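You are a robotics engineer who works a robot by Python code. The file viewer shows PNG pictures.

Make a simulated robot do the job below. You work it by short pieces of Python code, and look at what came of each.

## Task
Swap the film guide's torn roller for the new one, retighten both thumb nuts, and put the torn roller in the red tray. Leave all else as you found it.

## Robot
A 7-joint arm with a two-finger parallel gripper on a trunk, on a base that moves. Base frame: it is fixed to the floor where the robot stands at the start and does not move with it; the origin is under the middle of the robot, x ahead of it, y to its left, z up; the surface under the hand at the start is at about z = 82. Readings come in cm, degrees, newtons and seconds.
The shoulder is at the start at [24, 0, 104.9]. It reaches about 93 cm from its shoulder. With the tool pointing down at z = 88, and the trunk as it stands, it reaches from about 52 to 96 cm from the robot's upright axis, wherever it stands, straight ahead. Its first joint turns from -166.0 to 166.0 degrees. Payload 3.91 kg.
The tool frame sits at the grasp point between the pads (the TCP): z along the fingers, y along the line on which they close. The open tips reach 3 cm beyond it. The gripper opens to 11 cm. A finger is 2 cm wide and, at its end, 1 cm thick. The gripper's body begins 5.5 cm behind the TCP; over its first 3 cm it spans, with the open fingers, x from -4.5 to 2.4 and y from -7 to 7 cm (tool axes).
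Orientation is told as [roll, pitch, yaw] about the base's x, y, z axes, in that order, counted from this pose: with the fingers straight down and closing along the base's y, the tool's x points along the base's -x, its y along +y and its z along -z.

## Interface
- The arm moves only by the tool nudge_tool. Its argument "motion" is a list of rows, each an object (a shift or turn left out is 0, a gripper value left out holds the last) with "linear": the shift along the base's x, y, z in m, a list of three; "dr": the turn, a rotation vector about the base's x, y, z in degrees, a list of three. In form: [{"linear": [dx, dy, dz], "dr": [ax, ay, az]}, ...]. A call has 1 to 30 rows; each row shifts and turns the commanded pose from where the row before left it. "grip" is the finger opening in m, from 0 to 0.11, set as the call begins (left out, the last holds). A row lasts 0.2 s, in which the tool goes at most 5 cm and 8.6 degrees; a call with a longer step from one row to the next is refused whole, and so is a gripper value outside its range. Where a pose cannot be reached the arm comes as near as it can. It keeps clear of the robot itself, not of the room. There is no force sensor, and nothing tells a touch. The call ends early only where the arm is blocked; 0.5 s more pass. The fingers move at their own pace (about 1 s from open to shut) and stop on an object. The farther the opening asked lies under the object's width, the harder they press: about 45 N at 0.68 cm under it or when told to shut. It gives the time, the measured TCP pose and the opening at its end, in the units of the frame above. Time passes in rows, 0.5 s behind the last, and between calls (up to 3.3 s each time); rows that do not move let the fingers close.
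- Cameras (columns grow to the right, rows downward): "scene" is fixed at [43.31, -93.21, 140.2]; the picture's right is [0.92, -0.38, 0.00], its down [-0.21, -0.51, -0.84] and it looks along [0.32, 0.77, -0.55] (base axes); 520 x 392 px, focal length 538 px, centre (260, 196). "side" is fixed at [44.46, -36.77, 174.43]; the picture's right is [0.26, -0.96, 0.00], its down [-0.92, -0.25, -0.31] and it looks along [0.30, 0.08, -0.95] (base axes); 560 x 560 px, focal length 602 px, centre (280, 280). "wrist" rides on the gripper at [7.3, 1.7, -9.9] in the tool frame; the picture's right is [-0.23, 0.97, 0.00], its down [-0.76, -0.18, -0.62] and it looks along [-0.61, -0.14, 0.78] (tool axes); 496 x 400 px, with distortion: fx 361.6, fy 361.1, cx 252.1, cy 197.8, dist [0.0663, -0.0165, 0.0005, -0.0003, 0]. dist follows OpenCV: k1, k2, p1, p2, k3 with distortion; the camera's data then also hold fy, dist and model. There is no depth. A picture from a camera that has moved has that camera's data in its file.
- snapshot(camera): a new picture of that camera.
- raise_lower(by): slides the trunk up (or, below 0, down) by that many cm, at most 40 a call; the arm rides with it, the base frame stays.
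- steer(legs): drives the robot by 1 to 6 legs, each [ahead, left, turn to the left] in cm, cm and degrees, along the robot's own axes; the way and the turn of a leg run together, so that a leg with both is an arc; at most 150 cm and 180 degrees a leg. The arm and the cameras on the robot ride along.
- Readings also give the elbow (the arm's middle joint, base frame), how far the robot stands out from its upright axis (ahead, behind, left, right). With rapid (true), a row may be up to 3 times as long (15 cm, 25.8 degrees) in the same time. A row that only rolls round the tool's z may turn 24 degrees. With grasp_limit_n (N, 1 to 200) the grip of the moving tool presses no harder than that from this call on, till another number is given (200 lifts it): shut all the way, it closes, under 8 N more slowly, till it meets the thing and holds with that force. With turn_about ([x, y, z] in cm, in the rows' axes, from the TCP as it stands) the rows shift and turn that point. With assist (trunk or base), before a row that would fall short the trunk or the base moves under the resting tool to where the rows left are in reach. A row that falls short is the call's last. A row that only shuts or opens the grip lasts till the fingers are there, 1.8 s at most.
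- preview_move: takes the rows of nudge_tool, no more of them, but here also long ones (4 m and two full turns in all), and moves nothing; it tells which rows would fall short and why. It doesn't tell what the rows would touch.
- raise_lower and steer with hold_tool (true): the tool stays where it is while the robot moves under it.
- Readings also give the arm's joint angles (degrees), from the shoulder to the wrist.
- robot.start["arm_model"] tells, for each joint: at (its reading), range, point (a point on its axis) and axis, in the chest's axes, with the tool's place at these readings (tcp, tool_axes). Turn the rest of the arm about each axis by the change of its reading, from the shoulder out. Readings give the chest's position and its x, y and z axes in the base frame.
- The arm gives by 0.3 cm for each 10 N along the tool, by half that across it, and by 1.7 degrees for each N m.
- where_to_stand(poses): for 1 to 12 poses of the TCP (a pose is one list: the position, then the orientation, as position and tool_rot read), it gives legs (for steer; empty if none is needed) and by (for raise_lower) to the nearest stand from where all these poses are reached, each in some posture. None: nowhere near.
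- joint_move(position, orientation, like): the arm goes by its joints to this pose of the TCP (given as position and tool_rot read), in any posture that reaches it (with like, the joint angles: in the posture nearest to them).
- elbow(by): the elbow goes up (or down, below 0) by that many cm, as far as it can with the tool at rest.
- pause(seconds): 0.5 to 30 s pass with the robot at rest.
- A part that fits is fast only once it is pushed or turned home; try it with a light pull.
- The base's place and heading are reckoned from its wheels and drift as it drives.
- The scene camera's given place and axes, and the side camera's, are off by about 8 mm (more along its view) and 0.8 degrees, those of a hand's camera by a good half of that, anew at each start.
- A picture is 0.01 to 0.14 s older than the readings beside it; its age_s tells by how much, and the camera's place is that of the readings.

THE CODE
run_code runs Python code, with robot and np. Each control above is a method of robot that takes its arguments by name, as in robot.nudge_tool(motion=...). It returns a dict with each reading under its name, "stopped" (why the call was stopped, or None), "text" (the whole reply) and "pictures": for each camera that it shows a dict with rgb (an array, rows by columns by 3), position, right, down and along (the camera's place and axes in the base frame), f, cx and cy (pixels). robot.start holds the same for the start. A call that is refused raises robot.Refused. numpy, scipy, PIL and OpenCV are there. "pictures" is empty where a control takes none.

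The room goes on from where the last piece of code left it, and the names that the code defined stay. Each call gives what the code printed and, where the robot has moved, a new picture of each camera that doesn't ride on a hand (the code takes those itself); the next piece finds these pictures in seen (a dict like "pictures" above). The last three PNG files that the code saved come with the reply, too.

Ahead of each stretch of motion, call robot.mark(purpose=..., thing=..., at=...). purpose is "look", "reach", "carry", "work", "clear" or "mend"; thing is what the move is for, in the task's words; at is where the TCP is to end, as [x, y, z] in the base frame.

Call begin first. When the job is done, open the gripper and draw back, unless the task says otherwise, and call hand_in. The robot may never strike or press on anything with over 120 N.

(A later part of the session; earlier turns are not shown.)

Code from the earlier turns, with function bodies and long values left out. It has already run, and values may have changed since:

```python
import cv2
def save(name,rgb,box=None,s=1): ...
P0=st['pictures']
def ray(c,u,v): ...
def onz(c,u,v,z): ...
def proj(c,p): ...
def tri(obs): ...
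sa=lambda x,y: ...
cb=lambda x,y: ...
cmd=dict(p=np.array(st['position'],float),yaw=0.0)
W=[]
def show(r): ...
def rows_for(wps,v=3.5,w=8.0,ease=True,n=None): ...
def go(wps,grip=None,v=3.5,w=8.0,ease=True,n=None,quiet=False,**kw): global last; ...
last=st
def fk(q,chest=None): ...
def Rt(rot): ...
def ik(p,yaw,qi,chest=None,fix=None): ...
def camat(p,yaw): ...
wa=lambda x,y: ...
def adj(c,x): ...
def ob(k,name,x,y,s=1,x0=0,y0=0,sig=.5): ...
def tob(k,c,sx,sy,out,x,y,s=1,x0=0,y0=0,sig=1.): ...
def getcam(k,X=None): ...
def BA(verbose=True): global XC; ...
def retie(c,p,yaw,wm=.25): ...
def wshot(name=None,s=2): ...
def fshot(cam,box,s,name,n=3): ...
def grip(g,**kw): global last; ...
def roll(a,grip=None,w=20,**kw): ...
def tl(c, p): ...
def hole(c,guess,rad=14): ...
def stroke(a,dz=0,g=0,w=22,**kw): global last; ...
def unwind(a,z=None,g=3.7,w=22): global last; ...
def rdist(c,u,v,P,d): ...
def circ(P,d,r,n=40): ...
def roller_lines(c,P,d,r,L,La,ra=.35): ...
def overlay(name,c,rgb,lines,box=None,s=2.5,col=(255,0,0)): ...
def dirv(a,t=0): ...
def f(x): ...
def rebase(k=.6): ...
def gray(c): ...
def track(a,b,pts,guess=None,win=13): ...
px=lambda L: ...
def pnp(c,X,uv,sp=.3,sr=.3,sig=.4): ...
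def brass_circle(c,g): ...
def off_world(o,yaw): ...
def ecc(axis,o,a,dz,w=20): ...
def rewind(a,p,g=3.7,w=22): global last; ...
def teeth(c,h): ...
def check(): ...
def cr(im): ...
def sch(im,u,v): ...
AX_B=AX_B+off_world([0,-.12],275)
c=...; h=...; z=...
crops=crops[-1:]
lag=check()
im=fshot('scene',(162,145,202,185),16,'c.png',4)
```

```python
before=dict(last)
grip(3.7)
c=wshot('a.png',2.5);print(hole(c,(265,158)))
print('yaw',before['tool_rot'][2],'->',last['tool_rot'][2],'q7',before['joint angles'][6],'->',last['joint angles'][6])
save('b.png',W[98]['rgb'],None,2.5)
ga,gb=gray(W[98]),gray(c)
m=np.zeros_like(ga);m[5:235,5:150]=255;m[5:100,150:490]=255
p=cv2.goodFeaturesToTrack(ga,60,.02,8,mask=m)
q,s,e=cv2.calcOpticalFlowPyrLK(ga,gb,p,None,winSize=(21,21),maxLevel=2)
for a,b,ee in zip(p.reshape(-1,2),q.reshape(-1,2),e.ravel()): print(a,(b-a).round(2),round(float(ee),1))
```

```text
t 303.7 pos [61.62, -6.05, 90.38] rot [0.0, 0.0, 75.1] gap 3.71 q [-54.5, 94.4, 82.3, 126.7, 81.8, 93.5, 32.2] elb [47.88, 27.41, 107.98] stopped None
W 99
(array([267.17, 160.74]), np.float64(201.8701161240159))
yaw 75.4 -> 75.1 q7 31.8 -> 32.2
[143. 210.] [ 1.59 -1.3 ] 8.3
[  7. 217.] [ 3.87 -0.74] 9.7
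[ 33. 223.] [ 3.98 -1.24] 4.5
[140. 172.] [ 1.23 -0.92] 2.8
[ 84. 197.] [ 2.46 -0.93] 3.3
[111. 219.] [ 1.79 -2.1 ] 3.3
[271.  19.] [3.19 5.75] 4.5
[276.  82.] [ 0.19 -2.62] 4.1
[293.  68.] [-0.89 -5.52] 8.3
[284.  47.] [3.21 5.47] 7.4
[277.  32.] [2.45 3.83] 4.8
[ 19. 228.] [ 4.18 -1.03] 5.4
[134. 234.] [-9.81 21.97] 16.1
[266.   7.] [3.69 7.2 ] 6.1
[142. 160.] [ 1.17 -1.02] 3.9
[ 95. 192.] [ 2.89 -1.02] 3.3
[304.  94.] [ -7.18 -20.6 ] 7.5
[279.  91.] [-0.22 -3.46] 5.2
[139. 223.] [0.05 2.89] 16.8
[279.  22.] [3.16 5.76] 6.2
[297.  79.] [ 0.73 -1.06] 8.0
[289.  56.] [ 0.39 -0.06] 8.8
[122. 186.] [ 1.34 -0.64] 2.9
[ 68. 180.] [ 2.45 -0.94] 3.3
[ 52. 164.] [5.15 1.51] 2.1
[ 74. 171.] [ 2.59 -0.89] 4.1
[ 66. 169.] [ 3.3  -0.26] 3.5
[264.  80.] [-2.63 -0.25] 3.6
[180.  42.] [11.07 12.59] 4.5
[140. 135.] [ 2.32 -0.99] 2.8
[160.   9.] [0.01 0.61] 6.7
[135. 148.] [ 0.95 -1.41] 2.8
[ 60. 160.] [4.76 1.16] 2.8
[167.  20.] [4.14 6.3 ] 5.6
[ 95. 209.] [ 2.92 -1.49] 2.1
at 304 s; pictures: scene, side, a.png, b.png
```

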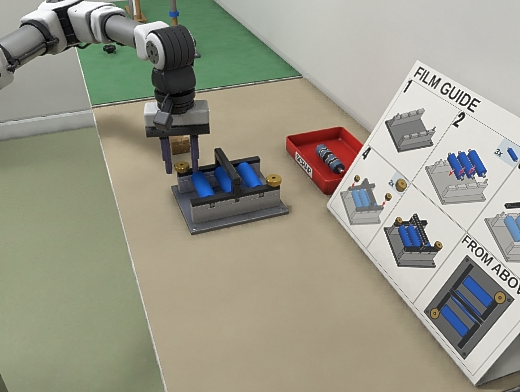

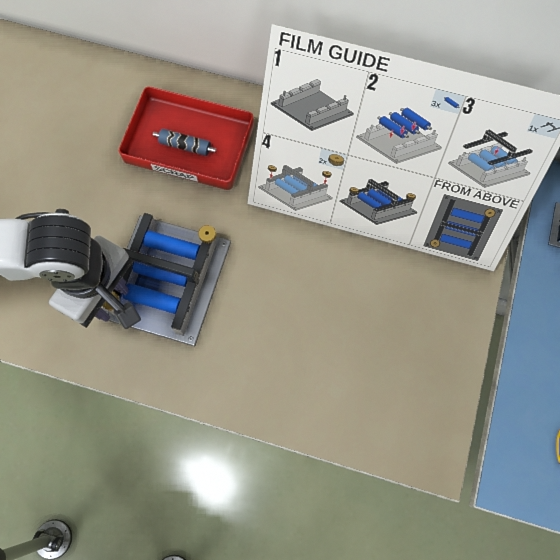

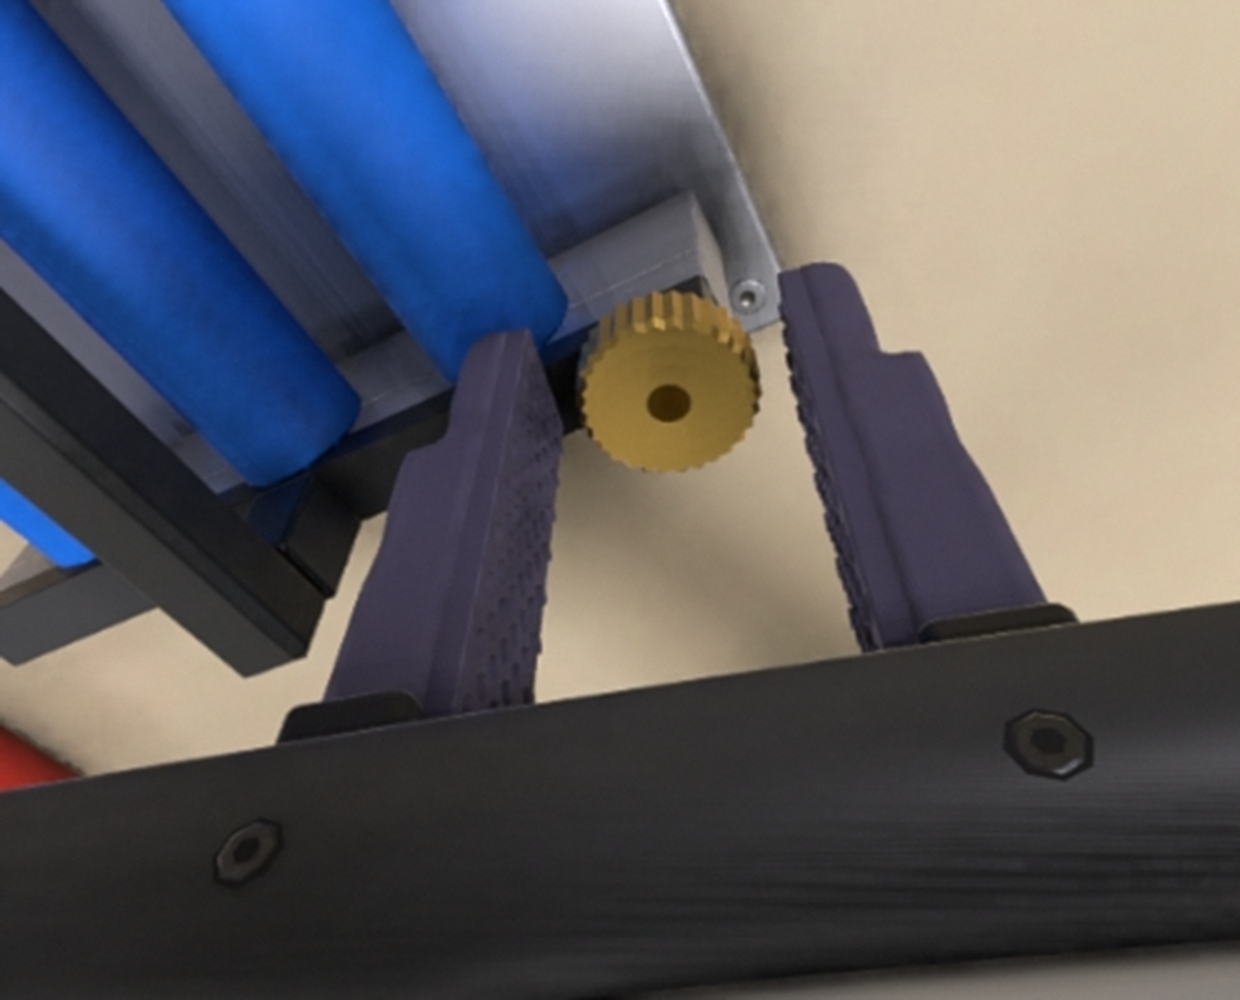

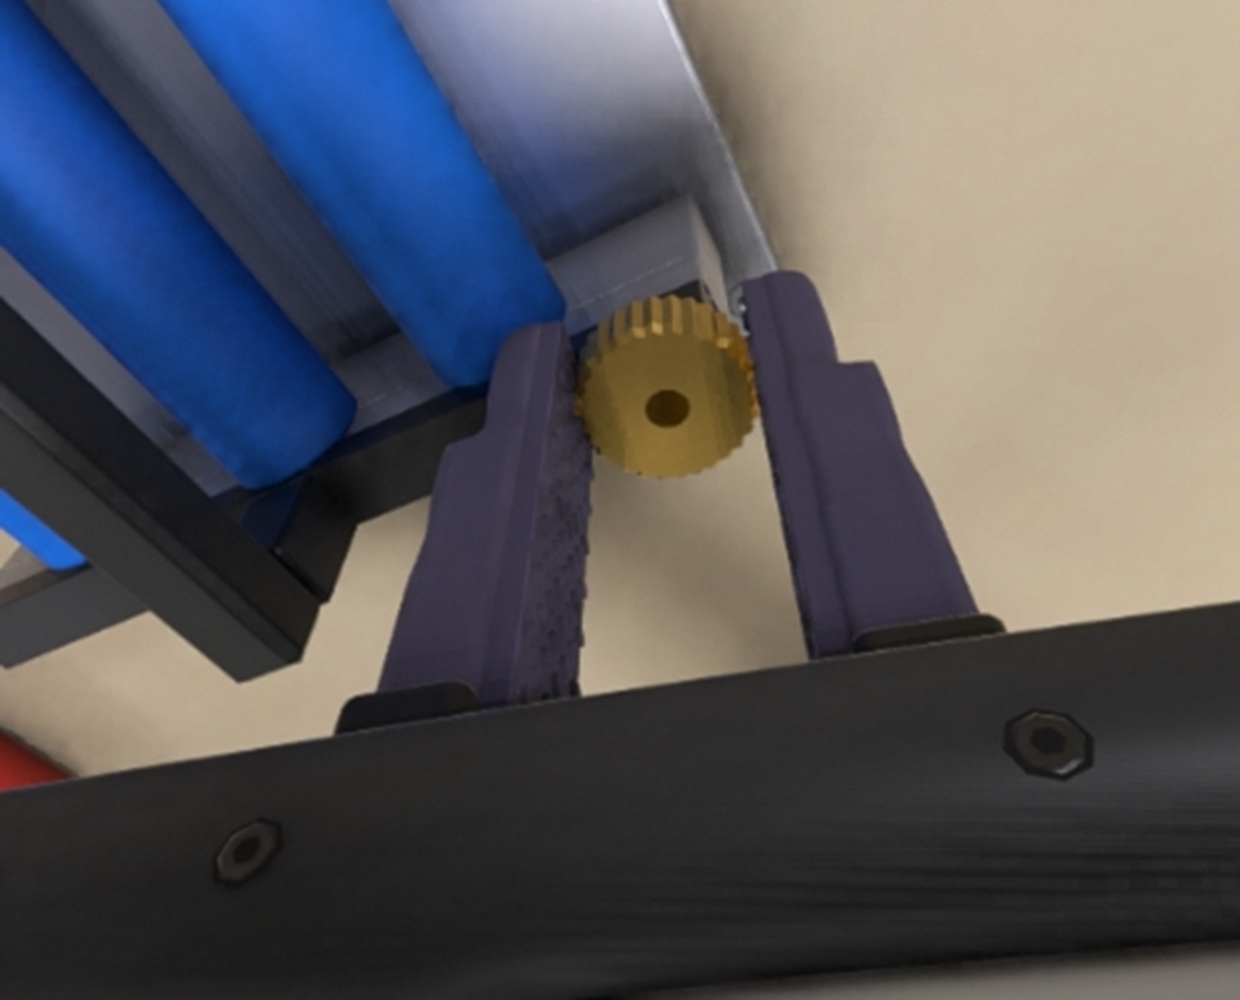

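```python
crops=[]
go([(*(AX_B+off_world([-.08,.05],75)),cmd['p'][2]+.05,68)],n=2,ease=False)
grip(0);check()
for i in range(3):
    go([(*cmd['p'],cmd['yaw']-3)],n=1,ease=False);lag=check()
    if lag>.85: break
save('a.png',np.hstack(crops),None,4)
```

```text
t 304.4 pos [61.53, -6.0, 90.39] rot [-0.1, -0.1, 68.0] gap 3.71 q [-54.7, 94.1, 82.1, 126.9, 82.0, 93.9, 39.2] elb [47.88, 27.42, 107.65] stopped None
t 305.2 pos [61.57, -5.85, 90.34] rot [-0.1, -0.1, 67.9] gap 2.61 q [-54.7, 94.1, 82.1, 126.9, 82.0, 93.8, 39.2] elb [47.88, 27.42, 107.65] stopped None
W 100
yaw 68.0 lag -0.1 hole [265.71 158.73] teeth [(np.int64(29), 4.5, 542), (np.int64(27), 3.2, 1470)]
t 305.8 pos [61.58, -5.83, 90.34] rot [0.0, -0.1, 65.4] gap 2.6 q [-54.7, 94.0, 82.1, 126.9, 82.1, 94.0, 41.9] elb [47.68, 27.2, 107.89] stopped None
W 101
yaw 65.0 lag 0.4 hole [265.54 158.11] teeth [(np.int64(29), -5.1, 650), (np.int64(28), 5.8, 1487)]
t 306.3 pos [61.59, -5.82, 90.34] rot [0.0, 0.0, 62.8] gap 2.59 q [-54.7, 93.8, 82.0, 126.8, 82.2, 94.1, 44.5] elb [47.83, 27.15, 107.83] stopped None
W 102
yaw 62.0 lag 0.8 hole [265.49 157.89] teeth [(np.int64(29), -2.7, 655), (np.int64(27), -3.7, 1344)]
t 306.8 pos [61.56, -5.86, 90.35] rot [-0.2, -0.2, 60.1] gap 2.6 q [-54.7, 93.8, 81.9, 127.0, 82.3, 94.2, 47.1] elb [47.83, 27.15, 107.83] stopped None
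W 103
yaw 59.0 lag 1.1 hole [265.87 158.9 ] teeth [(np.int64(29), 0.0, 732), (np.int64(27), -1.2, 1600)]
at 307 s; pictures: scene, side, a.png
```

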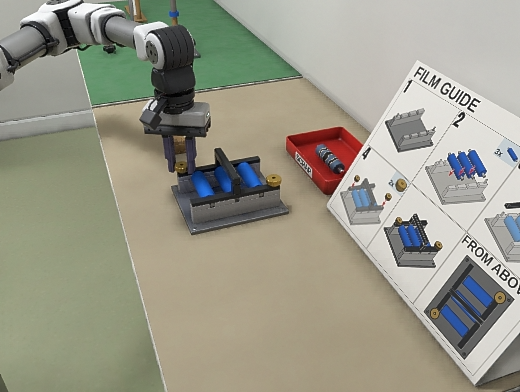

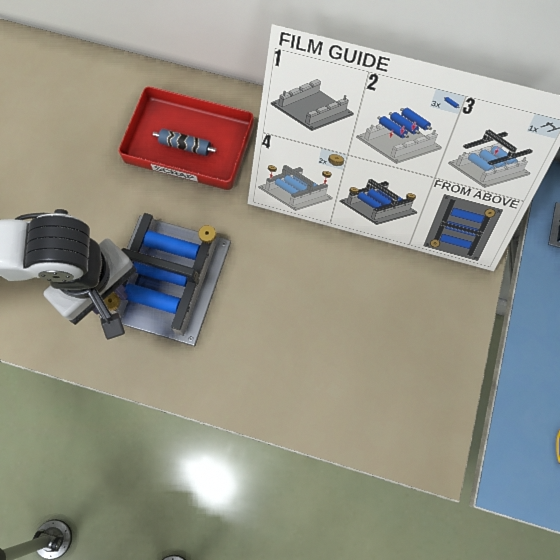

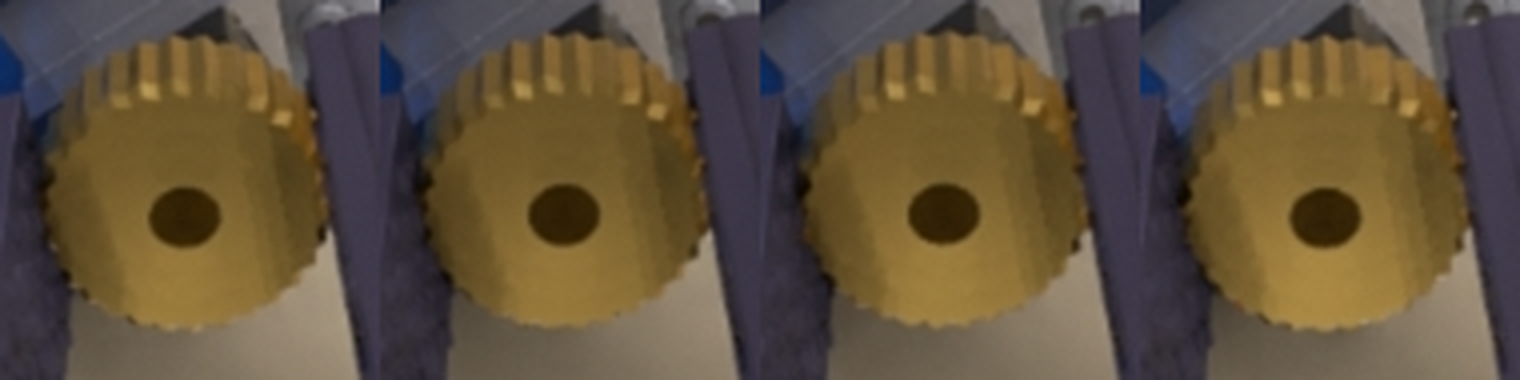

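```python
robot.mark(purpose='clear',thing='near thumb nut',at=[57,-6,104])
grip(4.5)
x,y=cmd['p'][:2]
go([(x,y,95,59)],v=2.5,ease=False)
go([(60,-6,100,45),(57,-6,104,25)],grip=11,v=3,w=8)
c=wshot('a.png',2.5)
im=fshot('scene',(150,110,370,250),5,'b.png',4)
im=fshot('side',(0,70,290,360),4,'c.png',4)
```

```text
t 307.5 pos [61.54, -5.87, 90.35] rot [-0.1, -0.1, 59.1] gap 4.49 q [-54.6, 93.7, 81.9, 127.0, 82.3, 94.2, 48.0] elb [47.77, 27.08, 107.69] stopped None
t 308.4 pos [61.58, -5.93, 94.87] rot [-0.2, -0.1, 59.0] gap 4.49 q [-54.3, 96.9, 76.2, 125.2, 76.6, 97.1, 48.5] elb [47.41, 26.66, 109.97] stopped None
t 309.9 pos [57.09, -6.02, 103.83] rot [0.1, 0.1, 25.1] gap 10.96 q [-56.6, 104.4, 63.3, 126.2, 62.1, 102.0, 79.0] elb [45.7, 27.22, 115.46] stopped None
W 104
at 310 s; pictures: scene, side, a.png, b.png, c.png
```

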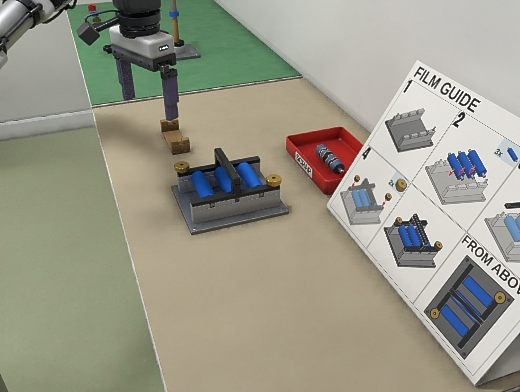

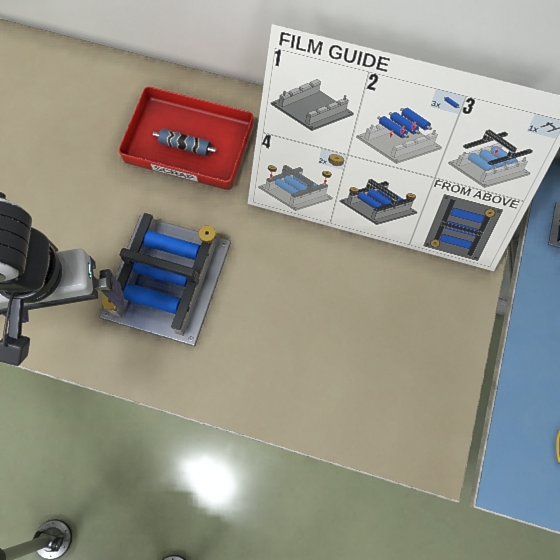

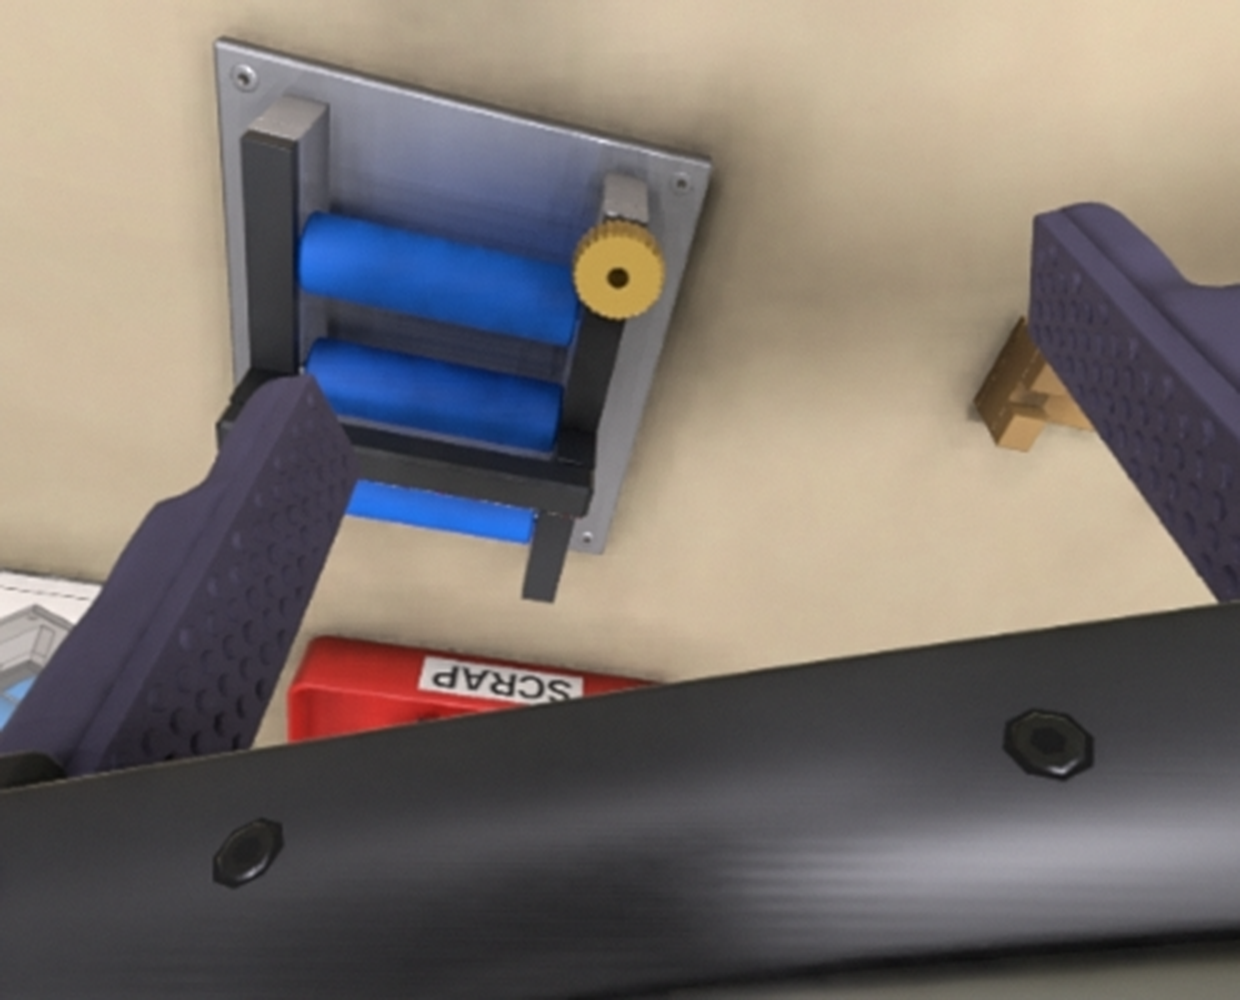

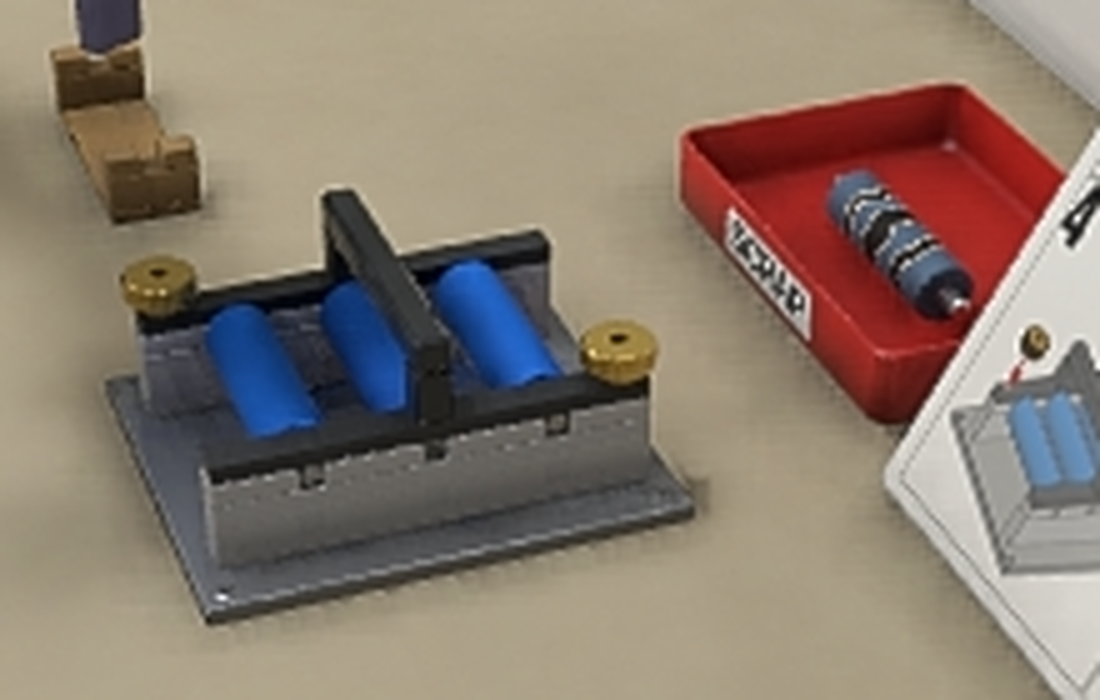

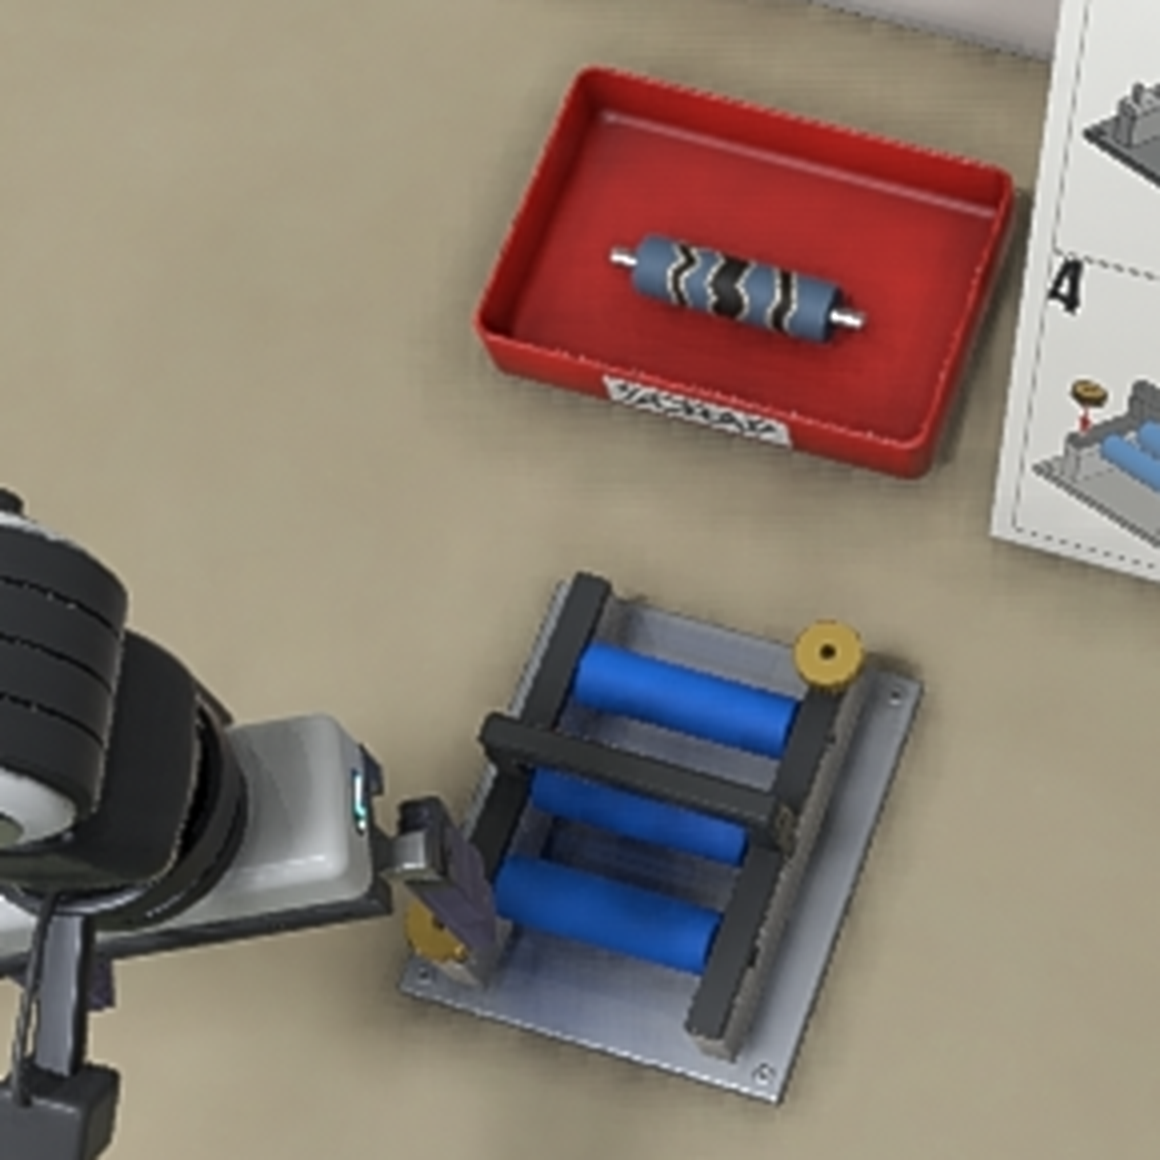

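Request:
hand_in()

```text
Handed in.
```

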